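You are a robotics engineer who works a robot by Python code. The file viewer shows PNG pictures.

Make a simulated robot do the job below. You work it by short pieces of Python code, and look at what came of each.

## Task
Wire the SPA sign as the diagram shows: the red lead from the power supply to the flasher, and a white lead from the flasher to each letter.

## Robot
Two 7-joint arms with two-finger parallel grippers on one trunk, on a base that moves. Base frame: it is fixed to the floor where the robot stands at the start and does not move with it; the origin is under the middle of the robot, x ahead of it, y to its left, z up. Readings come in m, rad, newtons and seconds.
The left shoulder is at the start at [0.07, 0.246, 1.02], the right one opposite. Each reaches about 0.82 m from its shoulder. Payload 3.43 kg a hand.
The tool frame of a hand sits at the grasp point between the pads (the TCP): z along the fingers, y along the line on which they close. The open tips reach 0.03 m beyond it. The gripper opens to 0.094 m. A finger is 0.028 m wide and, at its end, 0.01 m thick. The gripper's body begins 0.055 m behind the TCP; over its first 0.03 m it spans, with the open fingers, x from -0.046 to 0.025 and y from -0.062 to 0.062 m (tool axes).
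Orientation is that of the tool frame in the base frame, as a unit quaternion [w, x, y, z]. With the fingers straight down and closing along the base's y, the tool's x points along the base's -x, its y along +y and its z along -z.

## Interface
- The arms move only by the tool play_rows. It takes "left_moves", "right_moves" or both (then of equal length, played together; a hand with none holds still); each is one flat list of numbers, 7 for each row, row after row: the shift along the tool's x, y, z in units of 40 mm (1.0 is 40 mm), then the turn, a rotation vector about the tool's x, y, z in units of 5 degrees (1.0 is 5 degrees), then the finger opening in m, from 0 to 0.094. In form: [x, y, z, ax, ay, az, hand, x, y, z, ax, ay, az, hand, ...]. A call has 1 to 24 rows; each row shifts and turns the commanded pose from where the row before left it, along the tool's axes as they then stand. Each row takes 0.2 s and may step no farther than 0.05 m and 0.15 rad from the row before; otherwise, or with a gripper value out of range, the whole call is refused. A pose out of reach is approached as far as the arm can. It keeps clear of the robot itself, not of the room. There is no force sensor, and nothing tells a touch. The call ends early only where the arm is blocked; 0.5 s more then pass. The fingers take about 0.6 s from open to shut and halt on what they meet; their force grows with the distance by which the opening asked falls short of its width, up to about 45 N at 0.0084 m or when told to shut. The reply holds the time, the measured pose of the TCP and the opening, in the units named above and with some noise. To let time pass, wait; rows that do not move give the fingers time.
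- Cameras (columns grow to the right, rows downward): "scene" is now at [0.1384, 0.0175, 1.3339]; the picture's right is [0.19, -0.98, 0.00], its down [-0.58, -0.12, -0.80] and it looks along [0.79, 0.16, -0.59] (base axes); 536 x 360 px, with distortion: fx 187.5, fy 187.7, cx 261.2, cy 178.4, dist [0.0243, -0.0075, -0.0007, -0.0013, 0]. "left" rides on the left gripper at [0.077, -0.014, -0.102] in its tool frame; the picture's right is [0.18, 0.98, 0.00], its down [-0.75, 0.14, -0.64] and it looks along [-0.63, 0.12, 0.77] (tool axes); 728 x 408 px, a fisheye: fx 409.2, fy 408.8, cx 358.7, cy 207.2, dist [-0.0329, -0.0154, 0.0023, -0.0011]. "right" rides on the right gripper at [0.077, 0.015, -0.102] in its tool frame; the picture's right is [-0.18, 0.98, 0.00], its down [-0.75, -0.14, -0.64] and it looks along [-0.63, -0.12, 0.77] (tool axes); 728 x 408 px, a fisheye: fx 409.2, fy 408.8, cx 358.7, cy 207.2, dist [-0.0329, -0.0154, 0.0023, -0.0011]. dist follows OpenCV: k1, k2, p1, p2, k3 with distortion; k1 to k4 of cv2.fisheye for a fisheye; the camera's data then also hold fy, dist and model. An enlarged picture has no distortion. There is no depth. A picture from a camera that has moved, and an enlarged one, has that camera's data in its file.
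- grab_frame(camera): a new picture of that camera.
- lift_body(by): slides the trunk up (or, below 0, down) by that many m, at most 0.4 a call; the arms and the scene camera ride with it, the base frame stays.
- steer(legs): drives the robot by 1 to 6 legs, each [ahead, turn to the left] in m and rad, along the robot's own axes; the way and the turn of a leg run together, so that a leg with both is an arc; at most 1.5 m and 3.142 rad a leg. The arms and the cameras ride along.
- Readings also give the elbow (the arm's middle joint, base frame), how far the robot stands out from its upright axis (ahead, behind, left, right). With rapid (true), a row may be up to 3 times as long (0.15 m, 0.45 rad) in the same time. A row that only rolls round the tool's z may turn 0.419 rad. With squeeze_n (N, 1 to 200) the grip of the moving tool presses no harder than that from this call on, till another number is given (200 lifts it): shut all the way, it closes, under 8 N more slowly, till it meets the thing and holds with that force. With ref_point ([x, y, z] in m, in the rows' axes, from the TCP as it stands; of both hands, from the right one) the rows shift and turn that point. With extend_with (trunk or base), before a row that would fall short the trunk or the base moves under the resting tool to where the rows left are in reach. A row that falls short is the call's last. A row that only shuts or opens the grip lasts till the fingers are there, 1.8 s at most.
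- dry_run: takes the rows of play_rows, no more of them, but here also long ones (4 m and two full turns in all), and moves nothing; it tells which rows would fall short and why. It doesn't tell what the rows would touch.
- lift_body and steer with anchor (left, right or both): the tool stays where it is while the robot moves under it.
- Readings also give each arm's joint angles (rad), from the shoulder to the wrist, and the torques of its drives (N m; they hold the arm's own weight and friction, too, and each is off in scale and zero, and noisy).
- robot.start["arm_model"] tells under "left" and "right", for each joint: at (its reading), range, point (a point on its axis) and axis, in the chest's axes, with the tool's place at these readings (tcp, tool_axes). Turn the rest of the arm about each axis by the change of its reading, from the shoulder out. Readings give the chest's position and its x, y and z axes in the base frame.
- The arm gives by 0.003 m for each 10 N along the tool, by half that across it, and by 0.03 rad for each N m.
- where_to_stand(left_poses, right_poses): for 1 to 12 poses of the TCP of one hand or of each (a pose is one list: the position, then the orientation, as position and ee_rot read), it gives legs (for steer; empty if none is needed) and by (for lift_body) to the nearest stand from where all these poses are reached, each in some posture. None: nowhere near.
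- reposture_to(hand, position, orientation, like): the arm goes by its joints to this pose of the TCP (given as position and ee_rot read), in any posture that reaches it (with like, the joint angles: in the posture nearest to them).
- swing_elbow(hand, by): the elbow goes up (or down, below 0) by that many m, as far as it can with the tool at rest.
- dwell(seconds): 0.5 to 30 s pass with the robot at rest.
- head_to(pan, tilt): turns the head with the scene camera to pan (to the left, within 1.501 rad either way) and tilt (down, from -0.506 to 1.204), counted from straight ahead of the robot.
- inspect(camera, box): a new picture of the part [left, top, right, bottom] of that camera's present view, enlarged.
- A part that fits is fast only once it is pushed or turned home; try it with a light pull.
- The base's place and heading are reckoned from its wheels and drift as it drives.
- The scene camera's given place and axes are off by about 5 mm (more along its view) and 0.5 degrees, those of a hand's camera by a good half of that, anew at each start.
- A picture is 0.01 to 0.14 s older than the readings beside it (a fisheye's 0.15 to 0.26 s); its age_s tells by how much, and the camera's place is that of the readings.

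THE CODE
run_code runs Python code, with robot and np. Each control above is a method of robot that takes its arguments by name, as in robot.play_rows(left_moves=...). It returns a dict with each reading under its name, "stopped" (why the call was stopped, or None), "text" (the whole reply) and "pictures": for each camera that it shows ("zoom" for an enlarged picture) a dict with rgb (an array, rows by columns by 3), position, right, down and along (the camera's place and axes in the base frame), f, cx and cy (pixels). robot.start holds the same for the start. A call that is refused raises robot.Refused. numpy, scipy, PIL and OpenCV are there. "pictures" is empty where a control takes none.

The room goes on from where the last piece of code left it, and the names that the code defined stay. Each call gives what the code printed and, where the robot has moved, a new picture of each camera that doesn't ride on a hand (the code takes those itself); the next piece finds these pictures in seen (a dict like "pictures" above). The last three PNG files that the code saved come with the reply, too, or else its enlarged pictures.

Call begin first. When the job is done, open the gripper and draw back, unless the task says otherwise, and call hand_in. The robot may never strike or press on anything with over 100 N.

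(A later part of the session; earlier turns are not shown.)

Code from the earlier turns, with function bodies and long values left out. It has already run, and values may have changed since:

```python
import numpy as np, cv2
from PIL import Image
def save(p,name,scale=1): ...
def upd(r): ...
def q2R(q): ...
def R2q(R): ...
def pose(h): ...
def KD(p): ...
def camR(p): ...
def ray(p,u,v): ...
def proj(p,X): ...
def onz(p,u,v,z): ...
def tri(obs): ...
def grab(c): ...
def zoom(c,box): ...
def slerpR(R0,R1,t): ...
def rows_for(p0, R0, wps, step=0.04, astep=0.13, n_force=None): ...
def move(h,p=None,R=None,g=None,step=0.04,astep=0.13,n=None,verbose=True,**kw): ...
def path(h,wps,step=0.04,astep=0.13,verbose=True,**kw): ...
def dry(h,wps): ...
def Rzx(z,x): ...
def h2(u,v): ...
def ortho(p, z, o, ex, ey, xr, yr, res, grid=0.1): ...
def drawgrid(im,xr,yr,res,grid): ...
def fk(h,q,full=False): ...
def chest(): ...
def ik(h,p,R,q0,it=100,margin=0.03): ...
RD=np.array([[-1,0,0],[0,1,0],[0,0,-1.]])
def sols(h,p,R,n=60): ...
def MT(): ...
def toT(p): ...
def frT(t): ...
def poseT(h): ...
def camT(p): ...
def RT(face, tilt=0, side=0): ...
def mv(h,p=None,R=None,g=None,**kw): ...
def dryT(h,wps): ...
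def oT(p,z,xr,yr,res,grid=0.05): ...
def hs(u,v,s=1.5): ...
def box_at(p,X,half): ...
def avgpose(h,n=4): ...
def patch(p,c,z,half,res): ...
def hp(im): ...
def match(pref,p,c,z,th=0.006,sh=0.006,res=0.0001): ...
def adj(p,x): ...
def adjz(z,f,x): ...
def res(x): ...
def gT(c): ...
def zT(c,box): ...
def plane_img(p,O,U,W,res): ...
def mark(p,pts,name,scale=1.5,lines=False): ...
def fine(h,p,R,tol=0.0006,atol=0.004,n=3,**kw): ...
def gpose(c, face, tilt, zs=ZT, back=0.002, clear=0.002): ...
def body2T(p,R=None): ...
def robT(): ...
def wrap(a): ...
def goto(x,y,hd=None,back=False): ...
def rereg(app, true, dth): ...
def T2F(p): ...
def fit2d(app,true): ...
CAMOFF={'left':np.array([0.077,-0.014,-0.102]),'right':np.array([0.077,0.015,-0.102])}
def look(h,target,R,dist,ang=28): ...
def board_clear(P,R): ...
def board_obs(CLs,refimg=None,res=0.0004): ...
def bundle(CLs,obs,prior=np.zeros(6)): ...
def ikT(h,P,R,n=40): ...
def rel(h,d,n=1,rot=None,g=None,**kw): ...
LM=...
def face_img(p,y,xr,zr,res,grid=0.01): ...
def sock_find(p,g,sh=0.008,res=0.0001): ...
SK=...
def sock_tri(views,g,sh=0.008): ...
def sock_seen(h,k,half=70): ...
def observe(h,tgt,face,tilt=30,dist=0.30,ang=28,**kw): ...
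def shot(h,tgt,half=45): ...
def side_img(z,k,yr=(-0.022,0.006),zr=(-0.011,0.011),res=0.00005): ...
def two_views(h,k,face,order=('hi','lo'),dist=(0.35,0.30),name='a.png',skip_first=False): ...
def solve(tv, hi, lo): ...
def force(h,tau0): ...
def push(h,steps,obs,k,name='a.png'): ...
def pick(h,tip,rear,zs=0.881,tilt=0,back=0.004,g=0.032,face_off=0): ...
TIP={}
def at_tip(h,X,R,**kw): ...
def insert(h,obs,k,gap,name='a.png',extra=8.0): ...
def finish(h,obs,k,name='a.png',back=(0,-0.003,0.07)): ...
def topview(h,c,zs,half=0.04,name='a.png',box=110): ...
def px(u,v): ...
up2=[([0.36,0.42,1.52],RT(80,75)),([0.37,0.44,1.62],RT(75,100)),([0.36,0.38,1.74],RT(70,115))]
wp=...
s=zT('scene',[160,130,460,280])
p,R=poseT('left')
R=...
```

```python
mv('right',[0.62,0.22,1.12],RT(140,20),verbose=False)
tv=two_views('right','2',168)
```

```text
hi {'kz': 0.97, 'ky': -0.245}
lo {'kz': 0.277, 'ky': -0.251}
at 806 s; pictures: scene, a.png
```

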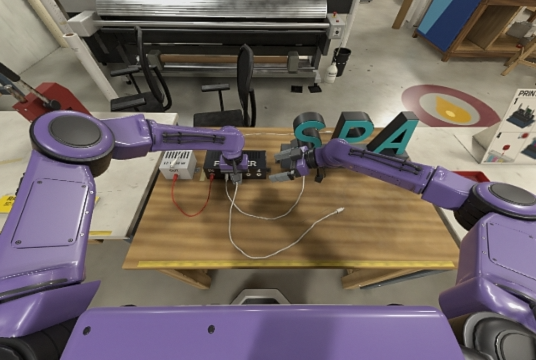

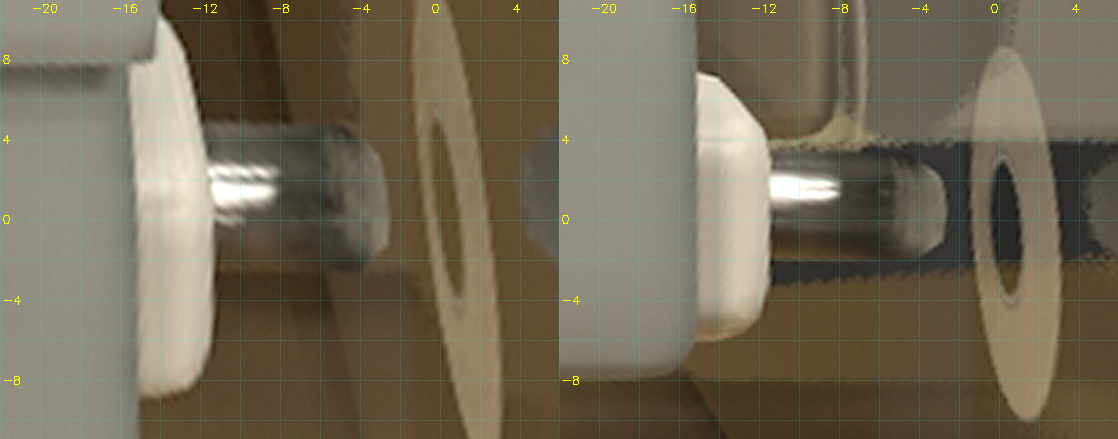

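```python
rel('left',[-0.0007,0.0007,-0.0013],n=3)
tv=two_views('right','2',168,order=('lo','hi'),skip_first=True)
```

```text
lo {'kz': 0.278, 'ky': -0.251}
hi {'kz': 0.96, 'ky': -0.257}
at 809 s; pictures: scene, a.png
```

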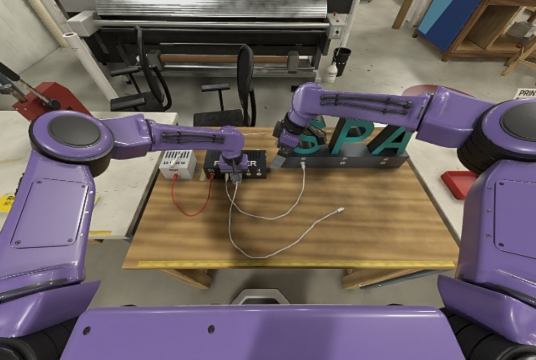

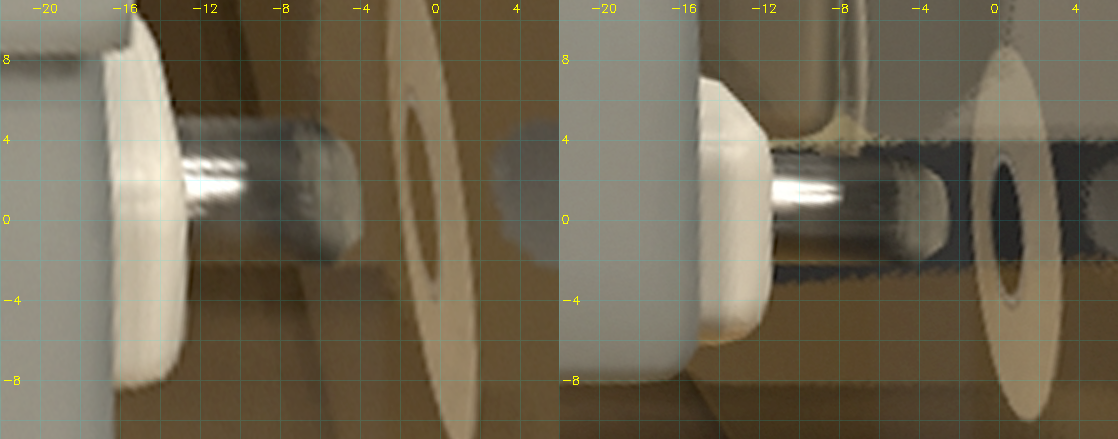

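```python
rel('left',[-0.0003,0.0014,-0.0003],n=2)
tv=two_views('right','2',168,order=('hi','lo'),skip_first=True)
```

```text
hi {'kz': 0.959, 'ky': -0.256}
lo {'kz': 0.28, 'ky': -0.253}
at 812 s; pictures: scene, a.png
```

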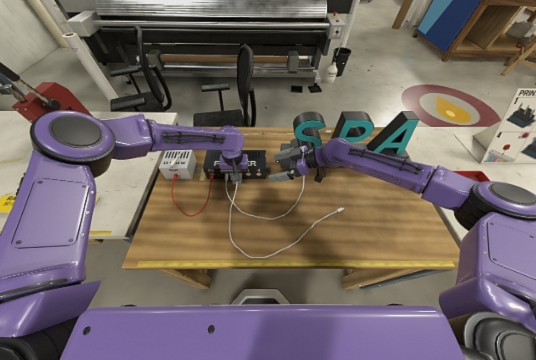

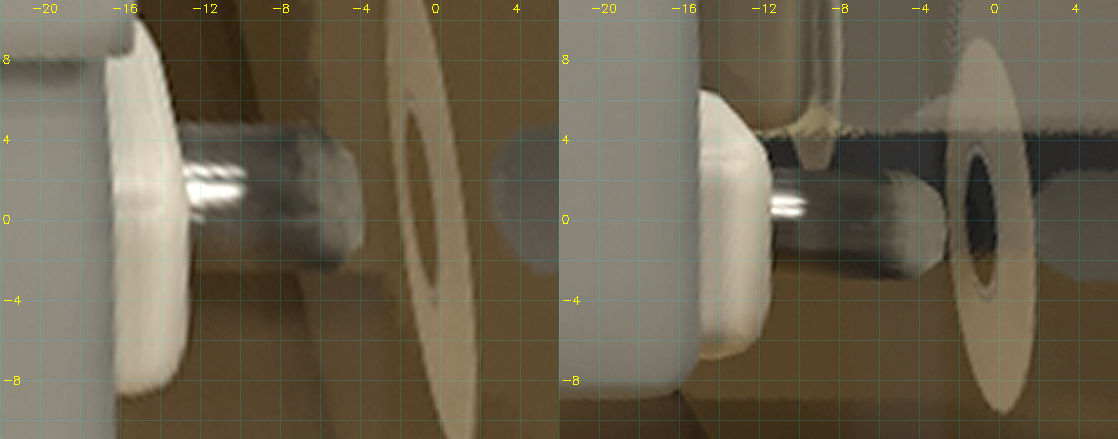

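```python
upd(robot.dwell(seconds=1.0))
tv=two_views('right','2',168,order=('hi','lo'))
```

```text
hi {'kz': 0.973, 'ky': -0.251}
lo {'kz': 0.282, 'ky': -0.246}
at 818 s; pictures: scene, a.png
```

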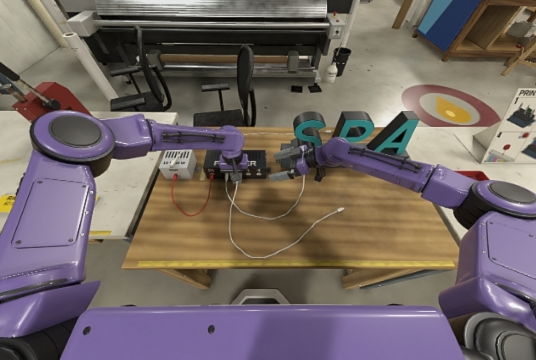

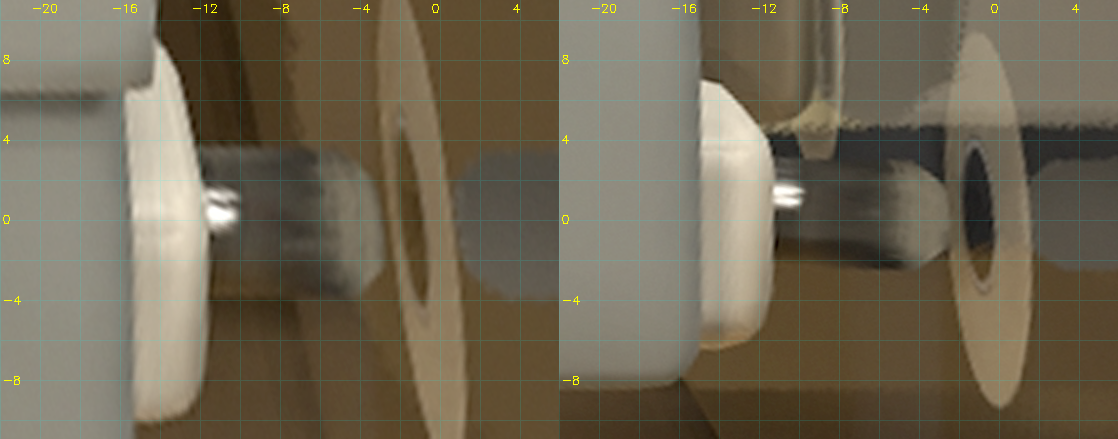

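```python
_shot=shot
def shot(h,tgt,half=45):
    upd(robot.dwell(seconds=0.6));return _shot(h,tgt,half)
observe('right',SK['2']+[0,-0.01,0],175,58,0.30,17,verbose=False)
insert('left','right','2',1.6)
```

```text
cmd 3.1 moved [-0.5  3.9 -0.3] F [ 0.6  2.8 -1.1]
cmd 5.6 moved [0.7 5.8 0.5] F [ 1.7  5.8 -1.9]
cmd 8.6 moved [-0.6  6.4  0.3] F [ 2.8 11.  -3.4]
cmd 11.6 moved [ 0.9  8.2 -0.5] F [ 3.7 16.3 -5. ]
cmd 14.1 moved [ 0.9 11.7  0.9] F [ 4.4 13.9 -4.5]
cmd 16.6 moved [ 0.8 11.8  1. ] F [ 5.3 19.6 -5.8]
cmd 19.1 moved [ 0.8 11.9  1.1] F [ 6.5 26.8 -7.7]
at 827 s; pictures: scene, a.png
```

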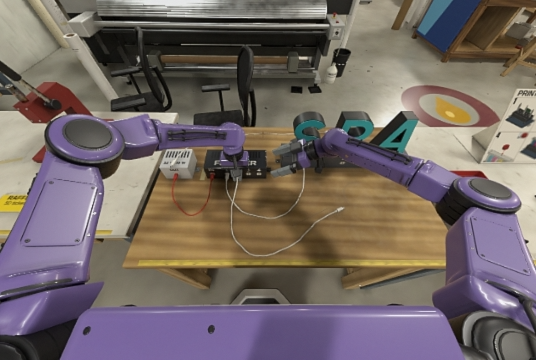

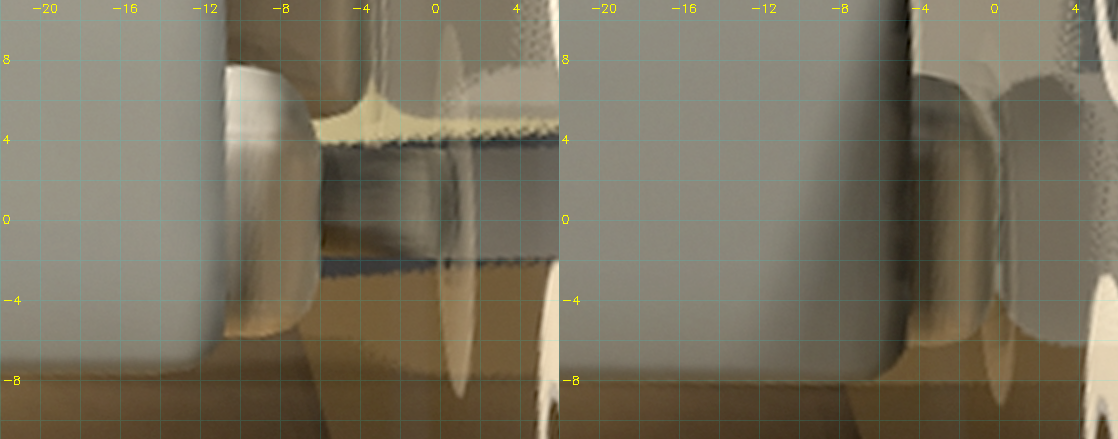

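```python
finish('left','right','2',name='b.png')
mv('left',[0.28,0.22,1.10],RT(70,10),g=0.094,verbose=False)
mv('right',[0.58,0.22,1.12],RT(120,20),verbose=False)
mv('right',[0.80,0.18,1.12],RT(70,15),verbose=False)
s=zT('scene',[290,180,380,240]);Image.fromarray(oT(s,0.887,[0.6,0.8],[0.14,0.28],0.0005,0.05)).save('a.png')
```

```text
eased [ 1.8  4.5 -0. ]
pull [ 3.1  5.8 -1.7] dy -0.3
pull [-0.8 -2.7  1.8] dy -0.4
pull [-1.5 -6.7  2.3] dy -0.4
neutral [ 2.1 -0.3 -1. ]
at 838 s; pictures: scene, b.png, a.png
```

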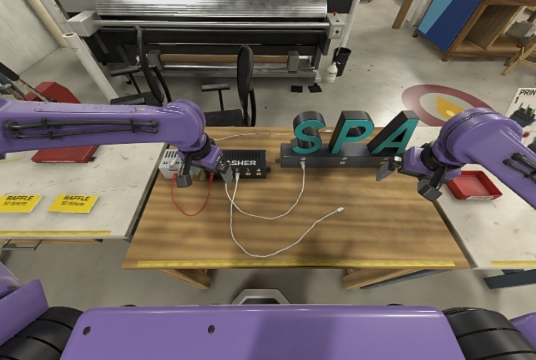

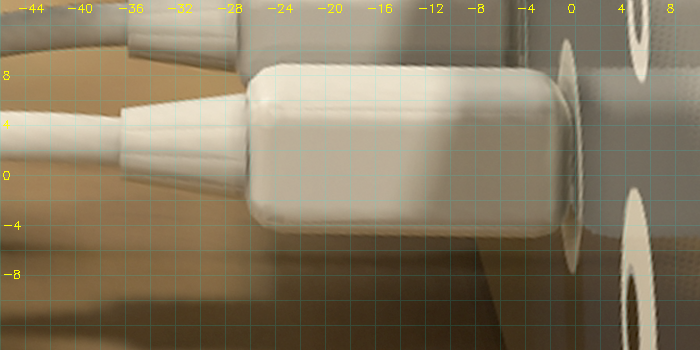

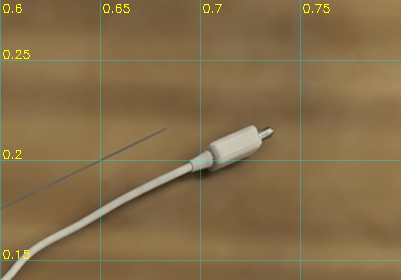

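```python
P,R=gpose([0.716,0.205],25,17,zs=0.881,back=0.008)
print(dryT('right',[(P+[-0.014,-0.006,0.055],R),(P,R)]))
mv('right',P+[-0.014,-0.006,0.055],R,g=0.035);upd(robot.dwell(seconds=1))
f,z=topview('right',[0.716,0.205],0.881)
```

```text
every row is in reach
right T [0.6861 0.1931 0.9669] err [-0.0012  0.001  -0.0021] aerr 0.008 w 0.0349 q [ 2.15  0.85  0.65  2.17 -1.34 -1.42  2.78] []
{'xr': [0.68, 0.76], 'yr': [0.16, 0.24], 'res': 0.0001428571428571428}
at 841 s; pictures: scene, a.png
```

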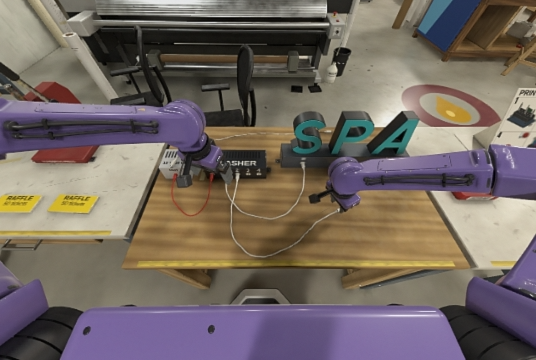

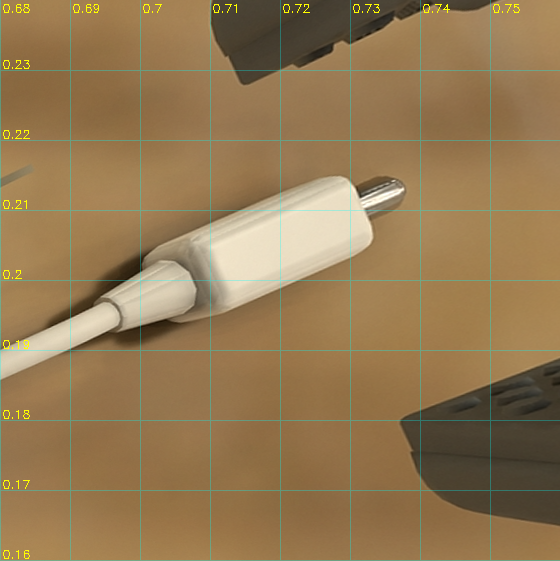

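```python
pick('right',px(405,185),px(112,316),tilt=17,back=0.007);TIP['right'][0]+=0.002
p,R=poseT('right');mv('right',p+[0,0,0.035],R,step=0.02,verbose=False)
at_tip('right',[0.86,0.27,0.915],RT(25,17),step=0.015,verbose=False)
at_tip('right',[0.935,0.33,0.915],RT(20,17),step=0.015)
at_tip('right',[0.85,0.345,0.92],RT(55,17),step=0.015,verbose=False)
SK['P']=np.array([0.769,0.408,0.9175])
at_tip('right',SK['P']+[0.01,-0.04,0.003],RT(90,17),step=0.015,verbose=False)
at_tip('right',SK['P']+[-0.001,-0.018,0],RT(90,17),step=0.015,verbose=False)
at_tip('right',SK['P']+[-0.001,-0.006,0],RT(90,17),n=4)
p,R=poseT('right');print(dryT('right',[(p+[0,0.035,0],R)]))
def obs_pose(h,k,az,el,dist,face):
    tgt=np.array(SK[k])+[0,-0.01,0];a,e=np.radians([az,el])
    cam=tgt+dist*np.array([-np.cos(a)*np.cos(e),-np.sin(a)*np.cos(e),np.sin(e)])
    R=RT(face,90-el-16);return cam-R@CAMOFF[h],R
def extent(P,R):
    pts=[P+R@np.array(v) for v in [(0.014,0.062,0.03),(0.014,-0.062,0.03),(-0.014,0.062,0.03),(-0.014,-0.062,0.03),(-0.046,0.065,-0.055),(-0.046,-0.065,-0.055),(0.025,0.065,-0.055),(0.025,-0.065,-0.055),(0.105,0,-0.1)]]
    return np.min(pts,0).round(3),np.max(pts,0).round(3)
for el,dist in [(43,0.36),(16,0.32)]:
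    P,R=obs_pose('left','P',16,el,dist,3);print(P,extent(P,R),dryT('left',[(P,R)]))
```

```text
right T [0.704  0.1991 0.9155] err [0.0007 0.0009 0.0015] aerr 0.003 w 0.0315 q [ 2.02  0.85  0.61  2.09 -1.49 -1.3   2.75] []
width 0.0109 tip in tool [-0.0271  0.      0.0386] face 24.08936964556273
right T [0.9    0.3183 0.9451] err [-0.0018  0.0004  0.0005] aerr 0.006 w 0.0109 q [ 1.97  0.99  0.67  1.44 -1.24 -1.24  2.  ] []
right T [0.7682 0.3672 0.9467] err [ 0.0002  0.0005 -0.0004] aerr 0.006 w 0.0109 q [ 1.84  0.91  0.87  1.5  -1.26 -0.99  0.84] []
every row is in reach
[0.6336 0.3456 1.1152] (array([0.492, 0.278, 1.082]), array([0.664, 0.411, 1.186])) every row is in reach
[0.5997 0.3339 1.017 ] (array([0.459, 0.266, 0.981]), array([0.636, 0.398, 1.085])) every row is in reach
at 855 s; pictures: scene
```

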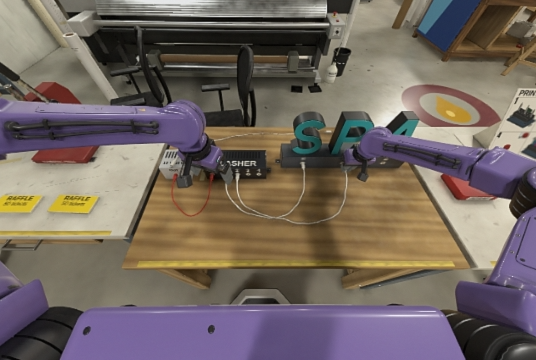

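```python
def obs2(h,k,w,az=18,face=3):
    P,R=obs_pose(h,k,az,*{'hi':(43,0.36),'lo':(16,0.32)}[w],face);mv(h,P,R,g=0.08,verbose=False)
def two2(h,k,order=('hi','lo'),skip_first=False,name='a.png',**kw):
    out={};tgt=np.array(SK[k])+[0,-0.01,0]
    for i,w in enumerate(order):
        if not(i==0 and skip_first): obs2(h,k,w,**kw)
        else: upd(robot.dwell(seconds=1.0))
        out[w]=side_img(shot(h,tgt,38),k);print(w,{a:round(float(b),3) for a,b in out[w][1].items() if a in('kz','ky')})
    Image.fromarray(np.hstack([out['hi'][0],out['lo'][0]])).save(name);return out
mv('left',[0.52,0.29,1.12],RT(20,25),g=0.08,verbose=False)
tv=two2('left','P')
```

```text
hi {'kz': -0.982, 'ky': 0.368}
lo {'kz': -0.295, 'ky': 0.361}
at 862 s; pictures: scene, a.png
```

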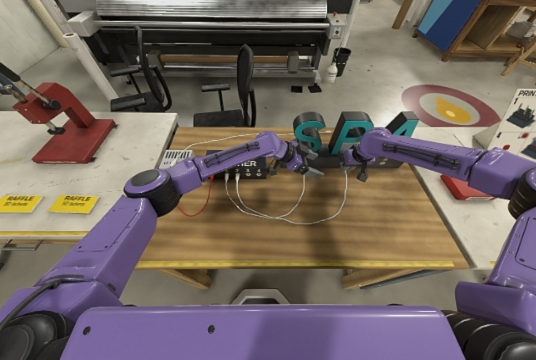

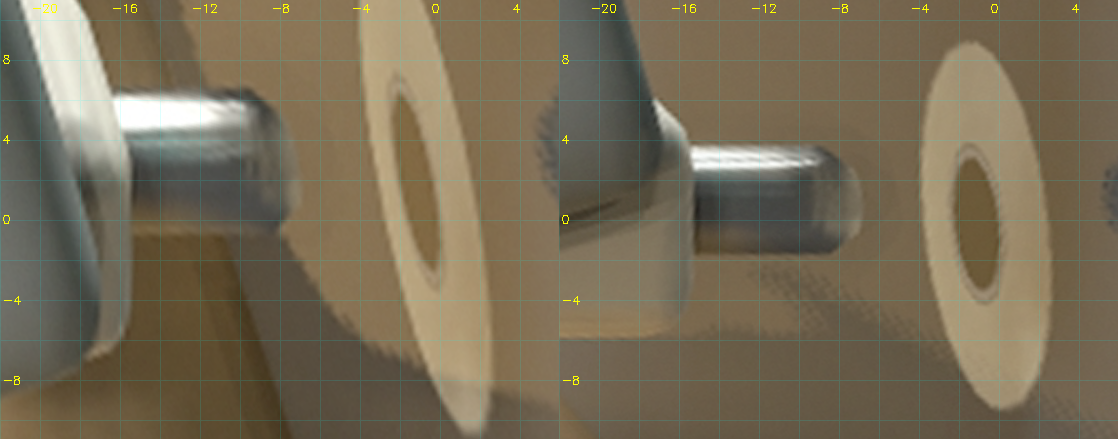

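```python
rel('right',[0.0002,0.0035,-0.0012],n=3)
tv=two2('left','P',order=('lo','hi'),skip_first=True)
```

```text
lo {'kz': -0.295, 'ky': 0.361}
hi {'kz': -0.987, 'ky': 0.363}
at 866 s; pictures: scene, a.png
```

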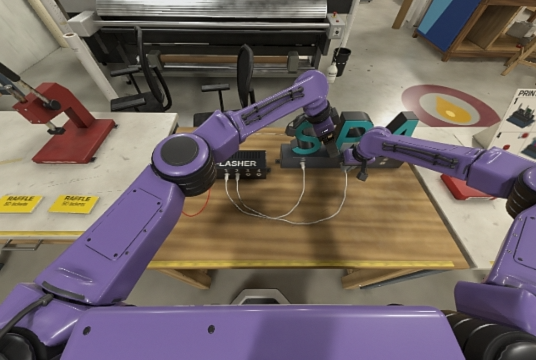

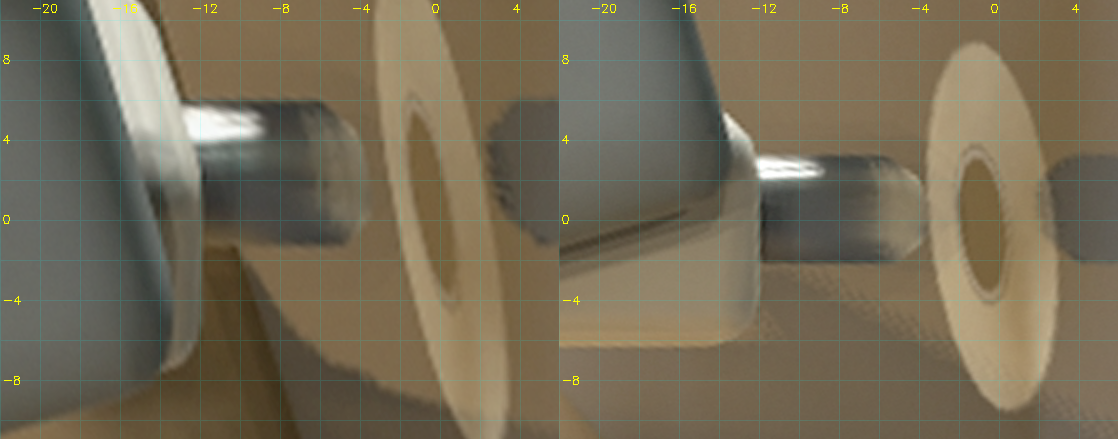

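```python
obs2('left','P','lo',az=13,face=0)
rel('right',[-0.0005,0.001,-0.0003])
insert('right','left','P',1.9,extra=9)
```

```text
cmd 3.4 moved [0.3 4.4 0.5] F [0.9 0.1 2.2]
cmd 5.9 moved [0.3 6.  0.8] F [1.1 2.1 1.6]
cmd 8.9 moved [-0.   7.2  1.7] F [1.2 4.1 2.4]
cmd 11.9 moved [0.3 8.7 0.7] F [0.4 6.1 3.1]
cmd 14.4 moved [-0.8 12.3  0.7] F [0.5 6.6 1.1]
cmd 16.9 moved [-0.7 12.7  0.9] F [2.8 9.1 6. ]
cmd 19.4 moved [-0.7 12.9  1. ] F [ 2.6 12.7  6.7]
cmd 20.4 moved [-0.7 12.9  1. ] F [ 1.8 15.   4.9]
at 875 s; pictures: scene, a.png
```

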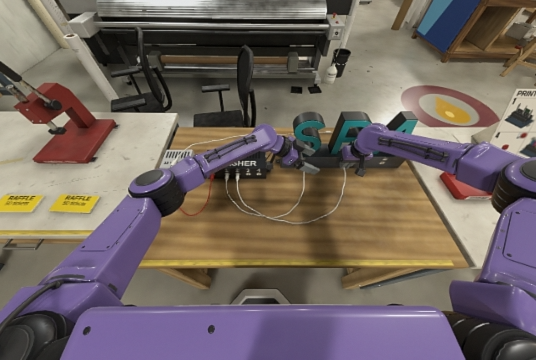

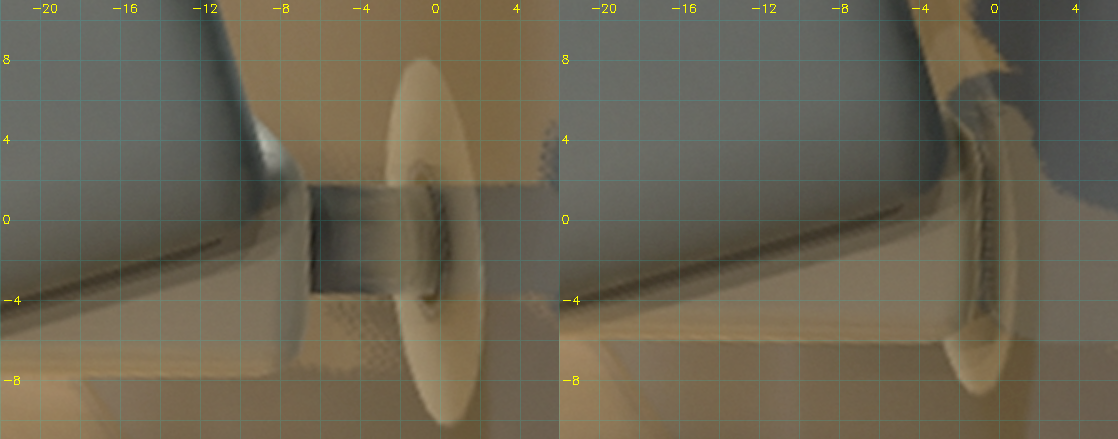

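```python
finish('right','left','P',name='b.png',back=(0,-0.022,0.07))
mv('right',[0.90,0.14,1.12],RT(90,10),g=0.094,verbose=False)
mv('left',[0.40,0.27,1.10],RT(0,20),g=0.035,verbose=False)
wp=[([0.18,0.33,1.08],RT(-50,0)),([0.095,0.39,1.05],RT(-115,0))]
print(dryT('left',wp))
for P,R in wp: mv('left',P,R)
upd(robot.dwell(seconds=1));f,z=topview('left',[0.08,0.37],0.955)
```

```text
eased [-0.   0.4  4.3]
pull [ 0.6 -1.9  5.2] dy -0.4
pull [ 0.4 -4.   5.2] dy -0.4
pull [-1.  -7.1  3.5] dy -0.7
neutral [-1.6 -2.4  0.3]
every row is in reach
left T [0.1807 0.331  1.0796] err [ 0.0007  0.001  -0.0004] aerr 0.004 w 0.0347 q [ 1.77  0.8   1.38  1.52 -0.83 -1.87 -1.15] []
left T [0.0939 0.3896 1.0505] err [-0.0011 -0.0004  0.0005] aerr 0.007 w 0.0347 q [ 1.56  0.77  1.6   1.15 -0.96 -1.92 -2.57] []
{'xr': [0.04, 0.12], 'yr': [0.33, 0.41], 'res': 0.00014285714285714284}
at 890 s; pictures: scene, b.png, a.png
```

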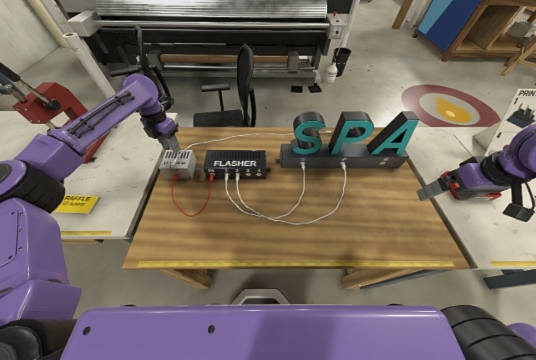

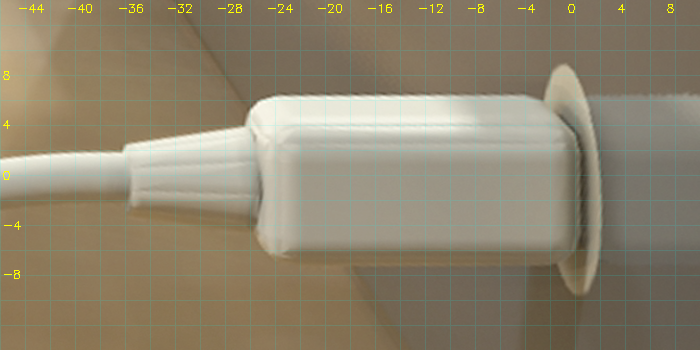

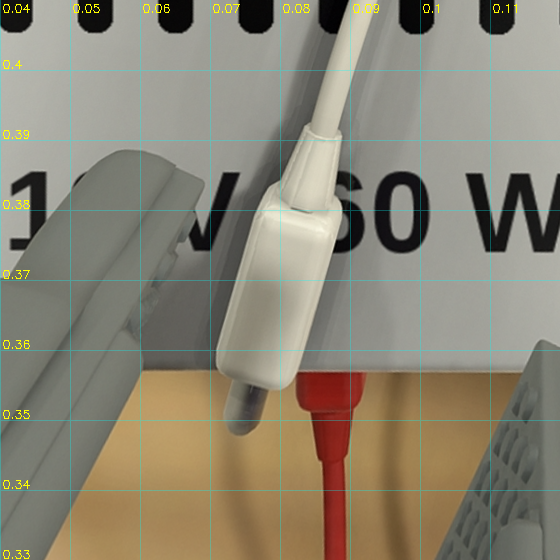

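```python
mv('left',[0.15,0.25,1.15],RT(-20),verbose=False)
P,R=body2T([0.40,0.30,1.22],RD);mv('left',P,R,verbose=False)
P,R=body2T([0.40,-0.30,1.22],RD);mv('right',P,R,verbose=False)
upd(robot.steer(legs=[[-0.13,0]]))
goto(0.55,-0.225,90)
upd(robot.head_to(pan=0.0,tilt=0.95))
z=zT('scene',[110,100,410,300]);mark(z,[SK[k] for k in ('4','A','3')]+[LM['flL'],LM['flR'],LM['psL']],'a.png',2)
```

```text
goto None [ 0.5479 -0.2253 89.8222]
at 907 s; pictures: scene, a.png
```

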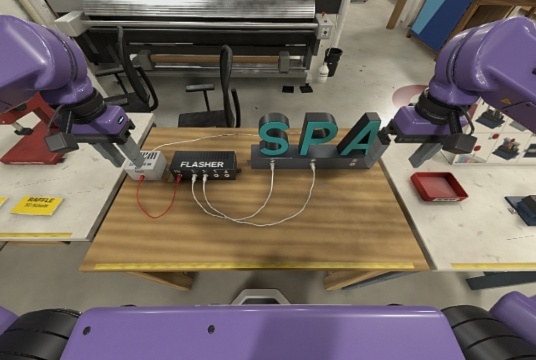

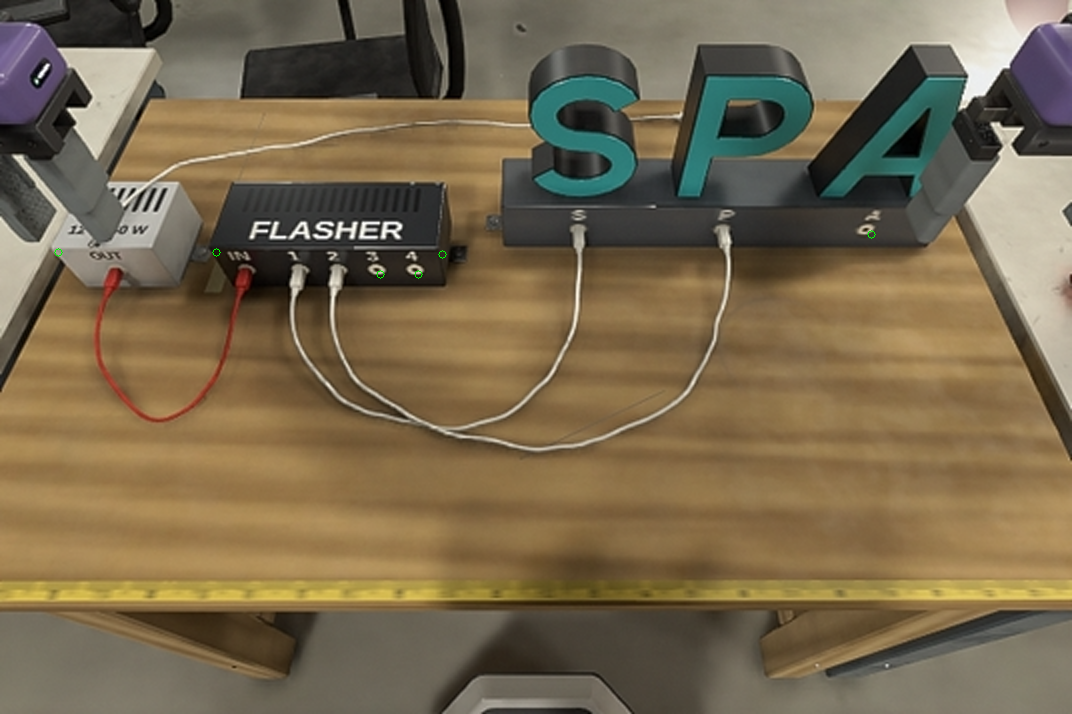

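```python
vs=[]
for face in (60,115):
    R=RT(face,25);P=look('left',[0.39,0.351,0.917],R,0.27,22);mv('left',P,R,g=0.094,verbose=False);vs.append((None,shot('left',[0.39,0.351,0.917],90)))
X3=sock_tri(vs,SK['3'],0.012);X4=sock_tri(vs,SK['4'],0.012);vs=[]
mv('left',[0.25,0.25,1.10],RT(20,0),g=0.035,verbose=False)
for face in (65,115):
    R=RT(face,25);P=look('right',SK['A'],R,0.28,22);mv('right',P,R,g=0.094,verbose=False);vs.append((None,shot('right',SK['A'],70)))
XA=sock_tri(vs,SK['A'],0.012);print(X3,X4,XA,SK['A'])
rereg(*fit2d([X3[0],X4[0],XA[0]],[SK['3'],SK['4'],SK['A']]));print(robT())
mv('right',[0.98,0.12,1.14],RT(90,10),verbose=False)
wp=[([0.18,0.33,1.08],RT(-50,0)),([0.092,0.39,1.05],RT(-107,0))]
print(dryT('left',wp))
for P,R in wp: mv('left',P,R)
upd(robot.dwell(seconds=1));f,z=topview('left',[0.08,0.37],0.955)
```

```text
(array([0.3673, 0.3536, 0.9156]), [0.0006, 0.0006]) (array([0.4101, 0.3537, 0.9155]), [0.0005, 0.0005]) (array([0.9347, 0.4124, 0.9176]), [0.0002, 0.0002]) [0.9397 0.4082 0.916 ]
dth 0.0023622647160498403 shift [-0.0038  0.0035] res [[0.0004, -0.0001], [0.0008, 0.0002], [-0.0012, -0.0001]]
[ 0.5503 -0.2287 89.6869]
every row is in reach
left T [0.179  0.3289 1.0788] err [-0.001  -0.0011 -0.0012] aerr 0.009 w 0.0348 q [ 1.85  1.04  1.27  1.48 -0.83 -1.85 -1.44] []
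left T [0.0926 0.3904 1.052 ] err [0.0006 0.0004 0.002 ] aerr 0.007 w 0.0348 q [ 1.63  0.87  1.45  0.94 -0.92 -1.84 -2.79] []
{'xr': [0.04, 0.12], 'yr': [0.33, 0.41], 'res': 0.00014285714285714284}
at 928 s; pictures: scene, a.png
```

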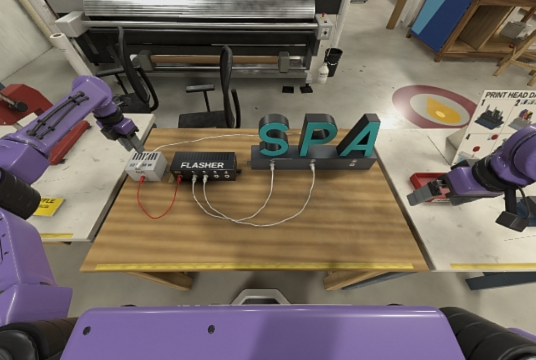

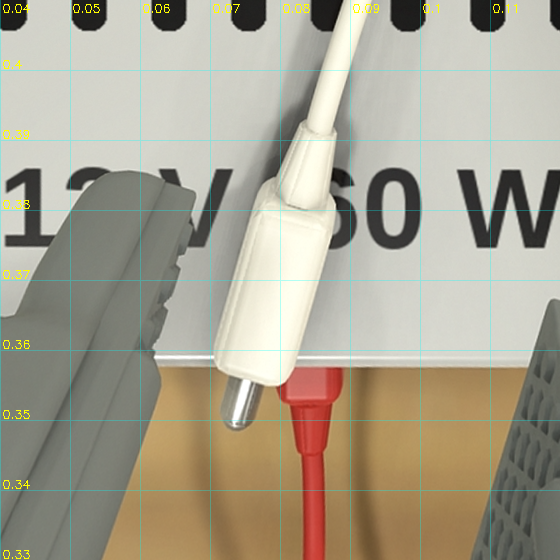

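```python
pick('left',px(233,431),px(320,127),zs=0.955,back=0.006)
p,R=poseT('left');mv('left',p+[0,0,0.07],R,step=0.02,verbose=False)
up=[([0.16,0.34,1.17],RT(-30)),([0.23,0.33,1.26],RT(50,10)),([0.29,0.37,1.42],RT(90,48)),([0.34,0.43,1.58],RT(88,85)),([0.36,0.44,1.70],RT(86,108))]
up3=[([0.36,0.41,1.77],RT(86,120)),([0.36,0.33,1.86],RT(85,132))]
print(dryT('left',up+up3))
for P,R in up: mv('left',P,R,step=0.015,astep=0.09,verbose=False)
upd(robot.dwell(seconds=1.5));print(poseT('left')[0]);s=zT('scene',[120,70,340,217]);save(s,'a.png',1.5)
```

```text
left T [0.0808 0.3741 0.9867] err [-0.0003 -0.0017 -0.0003] aerr 0.006 w 0.0322 q [ 1.53  0.92  1.4   0.98 -0.98 -1.68 -2.86] []
width 0.0107 tip in tool [-0.0267  0.      0.0256] face -105.97028546474085
every row is in reach
[0.3603 0.4401 1.6977]
at 950 s; pictures: scene, a.png
```

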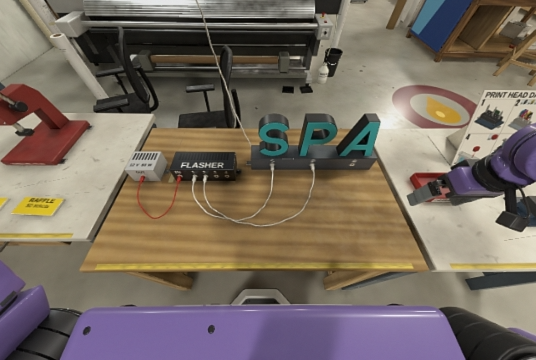

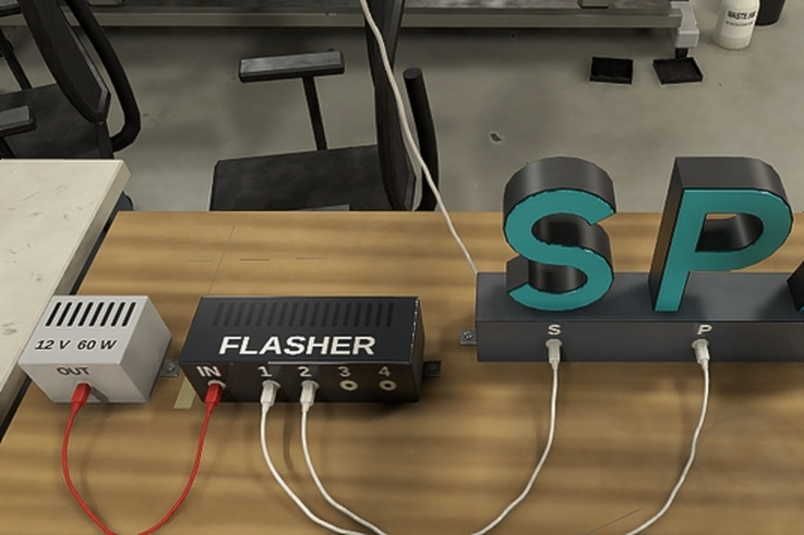

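```python
mv('left',*up3[0],step=0.008,astep=0.06);upd(robot.dwell(seconds=1.5));s1=zT('scene',[120,70,340,217])
mv('left',*up3[1],step=0.008,astep=0.06);upd(robot.dwell(seconds=3));s2=zT('scene',[120,70,340,217])
Image.fromarray(np.hstack([s1['rgb'],s2['rgb']])).save('a.png')
```

```text
left T [0.3593 0.4089 1.7703] err [-0.0007 -0.0011  0.0003] aerr 0.005 w 0.0107 q [ 2.57  0.37  1.17  0.89 -2.27 -0.49  1.43] []
left T [0.3604 0.3323 1.8598] err [ 0.0004  0.0023 -0.0002] aerr 0.005 w 0.0107 q [ 2.66  0.33  1.23  0.78 -2.41 -0.42  1.49] []
at 963 s; pictures: scene, a.png
```

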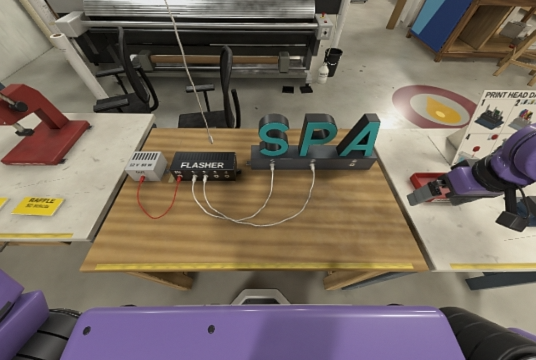

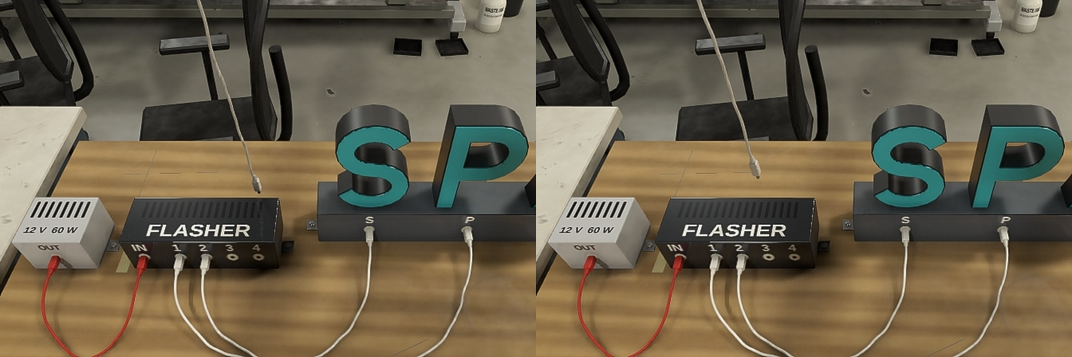

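```python
mv('right',[1.04,0.10,1.16],RT(90,5),verbose=False)
wp=[([0.45,0.21,1.86],RT(70,130)),([0.68,0.19,1.82],RT(45,120)),([0.82,0.19,1.77],RT(36,112))]
print(dryT('left',wp))
for P,R in wp: mv('left',P,R,step=0.01,astep=0.06,verbose=False)
print(poseT('left')[0]);upd(robot.dwell(seconds=8));s=gT('scene');save(s,'a.png',1.6)
```

```text
left hand would fall short: row 5 (row 5: the arm would meet the robot's body; short by 0.049 m and 0.07 rad; no clear posture reaches the last pose from here; with extend_with the robot looks for a place from which the rows are in reach)
[0.7646 0.1896 1.789 ]
at 985 s; pictures: scene, a.png
```

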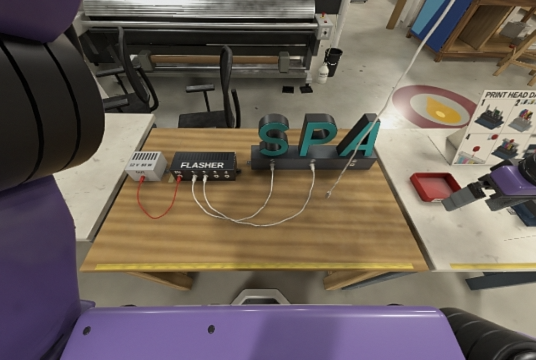

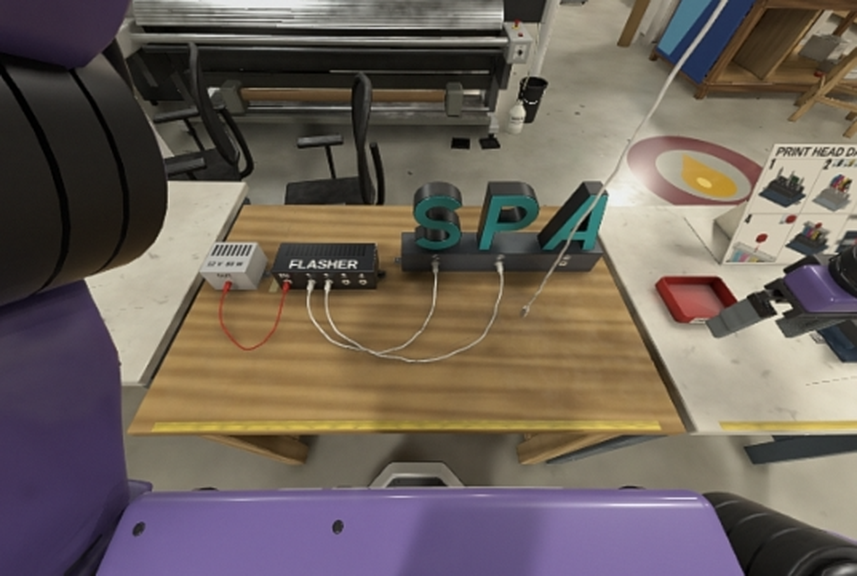

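```python
wp=[([0.78,0.17,1.735],RT(38,108)),([0.69,0.13,1.63],RT(42,95)),([0.54,0.13,1.46],RT(52,60)),([0.40,0.17,1.27],RT(75,18)),([0.372,0.22,1.10],RT(88,5)),([0.37,0.275,0.965],RT(90,0))]
t=dryT('left',wp);print(t)
if 'every' in t:
    for P,R in wp: mv('left',P,R,step=0.015,astep=0.08,verbose=False)
    at_tip('left',SK['3']+[-0.001,-0.018,-0.001],RT(90),step=0.02,verbose=False)
    s=zT('scene',[110,130,410,280]);save(s,'b.png',1.5)
    at_tip('left',SK['3']+[-0.001,-0.006,-0.001],RT(90),n=4)
    p,R=poseT('left');print(dryT('left',[(p+[0,0.035,0],R)]))
    for el,dist in [(43,0.36),(16,0.32)]:
        P,R=obs_pose('right','3',167,el,dist,172);print(P,extent(P,R),dryT('right',[(P,R)]))
```

```text
every row is in reach
left T [0.3674 0.318  0.9416] err [-0.0022  0.      0.    ] aerr 0.004 w 0.0107 q [ 1.8   0.58  0.92  1.54 -0.98 -1.26  1.19] []
every row is in reach
[0.5118 0.3128 1.1147] (array([0.476, 0.242, 1.082]), array([0.652, 0.379, 1.186])) every row is in reach
[0.5463 0.3041 1.0165] (array([0.505, 0.231, 0.98 ]), array([0.685, 0.37 , 1.085])) every row is in reach
at 1006 s; pictures: scene, b.png
```

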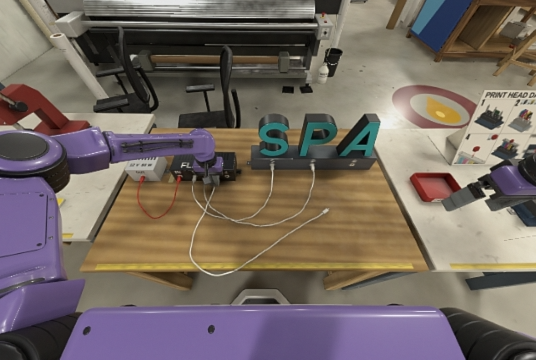

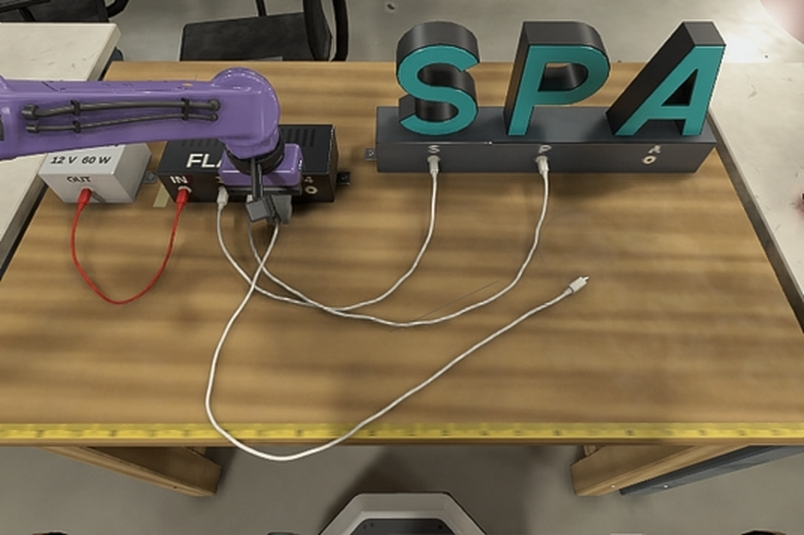

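```python
mv('right',[0.75,0.20,1.15],RT(130,20),g=0.08,verbose=False)
tv=two2('right','3',az=167,face=172)
```

```text
hi {'kz': 0.979, 'ky': -0.276}
lo {'kz': 0.305, 'ky': -0.261}
at 1013 s; pictures: scene, a.png
```

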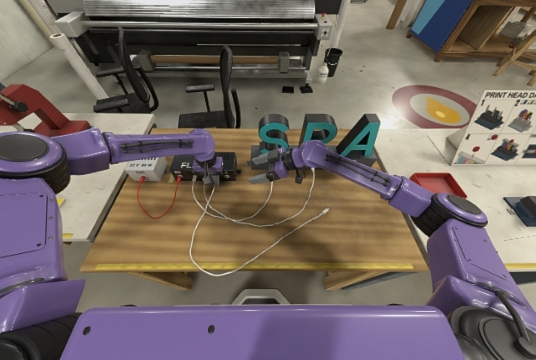

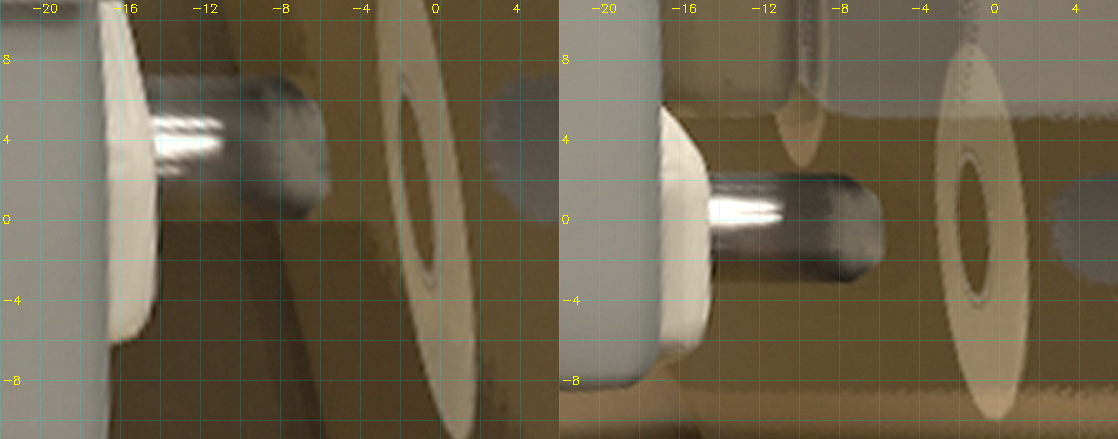

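```python
rel('left',[0.0023,0.0015,0.0006],n=3)
tv=two2('right','3',order=('lo','hi'),skip_first=True,az=167,face=172)
```

```text
lo {'kz': 0.305, 'ky': -0.261}
hi {'kz': 0.967, 'ky': -0.265}
at 1018 s; pictures: scene, a.png
```

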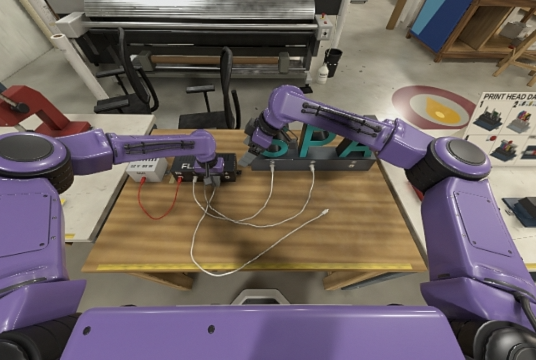

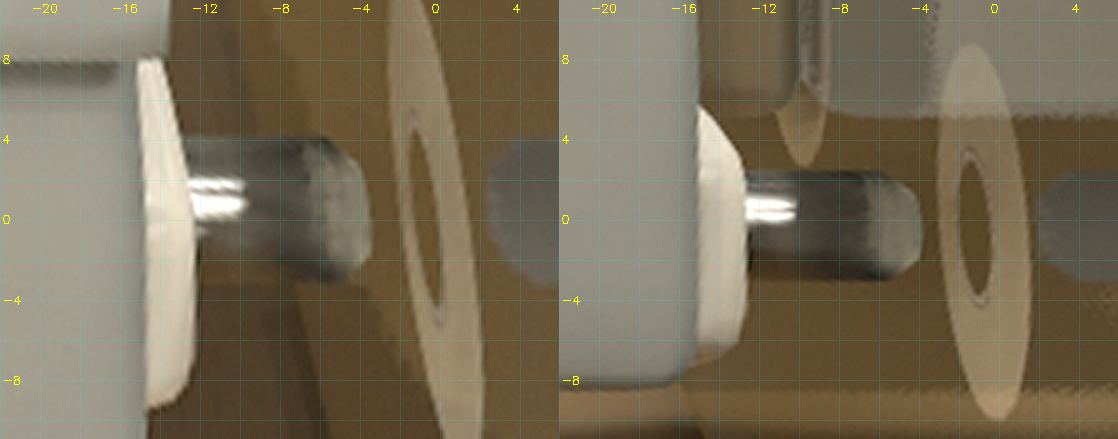

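```python
obs2('right','3','lo',az=174,face=176)
insert('left','right','3',2.8)
```

```text
cmd 4.3 moved [-0.1  5.4  0.2] F [ 0.2  2.9 -2.3]
cmd 6.8 moved [0.3 6.1 1. ] F [-0.9  7.  -3.9]
cmd 9.8 moved [-0.1  7.5  0.1] F [-1.6 11.4 -4.1]
cmd 12.8 moved [-0.9  9.6  0.4] F [-0.1 16.2 -5. ]
cmd 15.3 moved [ 0.3 14.2  0.8] F [-0.4 12.8 -4.2]
cmd 17.8 moved [ 0.3 14.6  0.8] F [ 1.  15.7 -6.2]
cmd 20.3 moved [ 0.3 14.7  1. ] F [ 0.3 26.6 -7.5]
at 1026 s; pictures: scene, a.png
```

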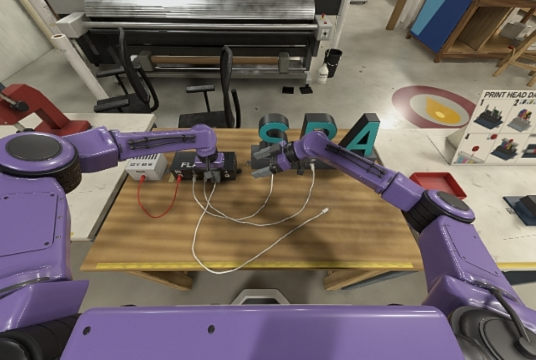

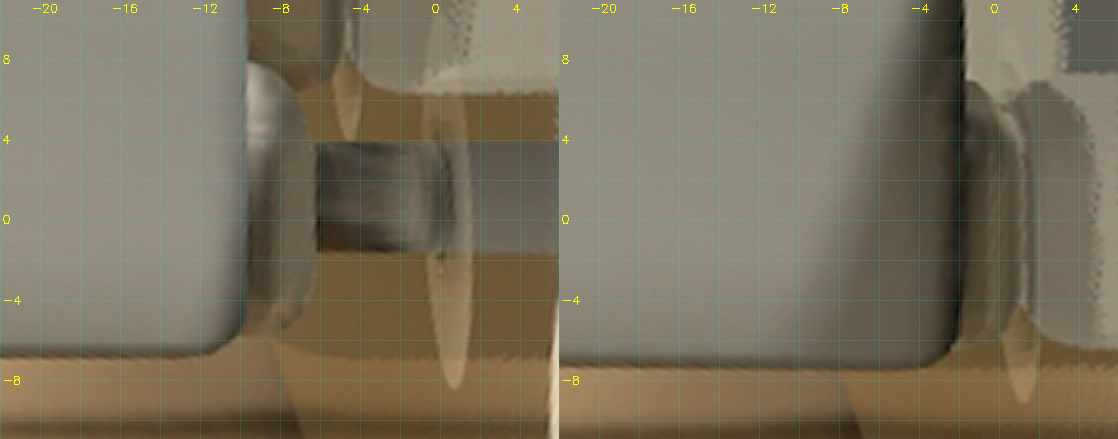

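```python
finish('left','right','3',name='b.png')
mv('left',[0.32,0.22,1.10],RT(70,10),g=0.094,verbose=False)
mv('right',[0.68,0.22,1.12],RT(120,20),verbose=False)
mv('right',[0.92,0.18,1.12],RT(75,15),verbose=False)
s=zT('scene',[285,180,375,240]);Image.fromarray(oT(s,0.887,[0.7,0.9],[0.12,0.26],0.0005,0.05)).save('a.png')
```

```text
eased [-2.5  3.1  0. ]
pull [-1.9  4.1 -1.3] dy -0.2
pull [-1.3 -0.3  0.2] dy -0.4
pull [-2.  -7.   1.9] dy -0.4
neutral [-0.1 -0.7 -1.5]
at 1037 s; pictures: scene, b.png, a.png
```

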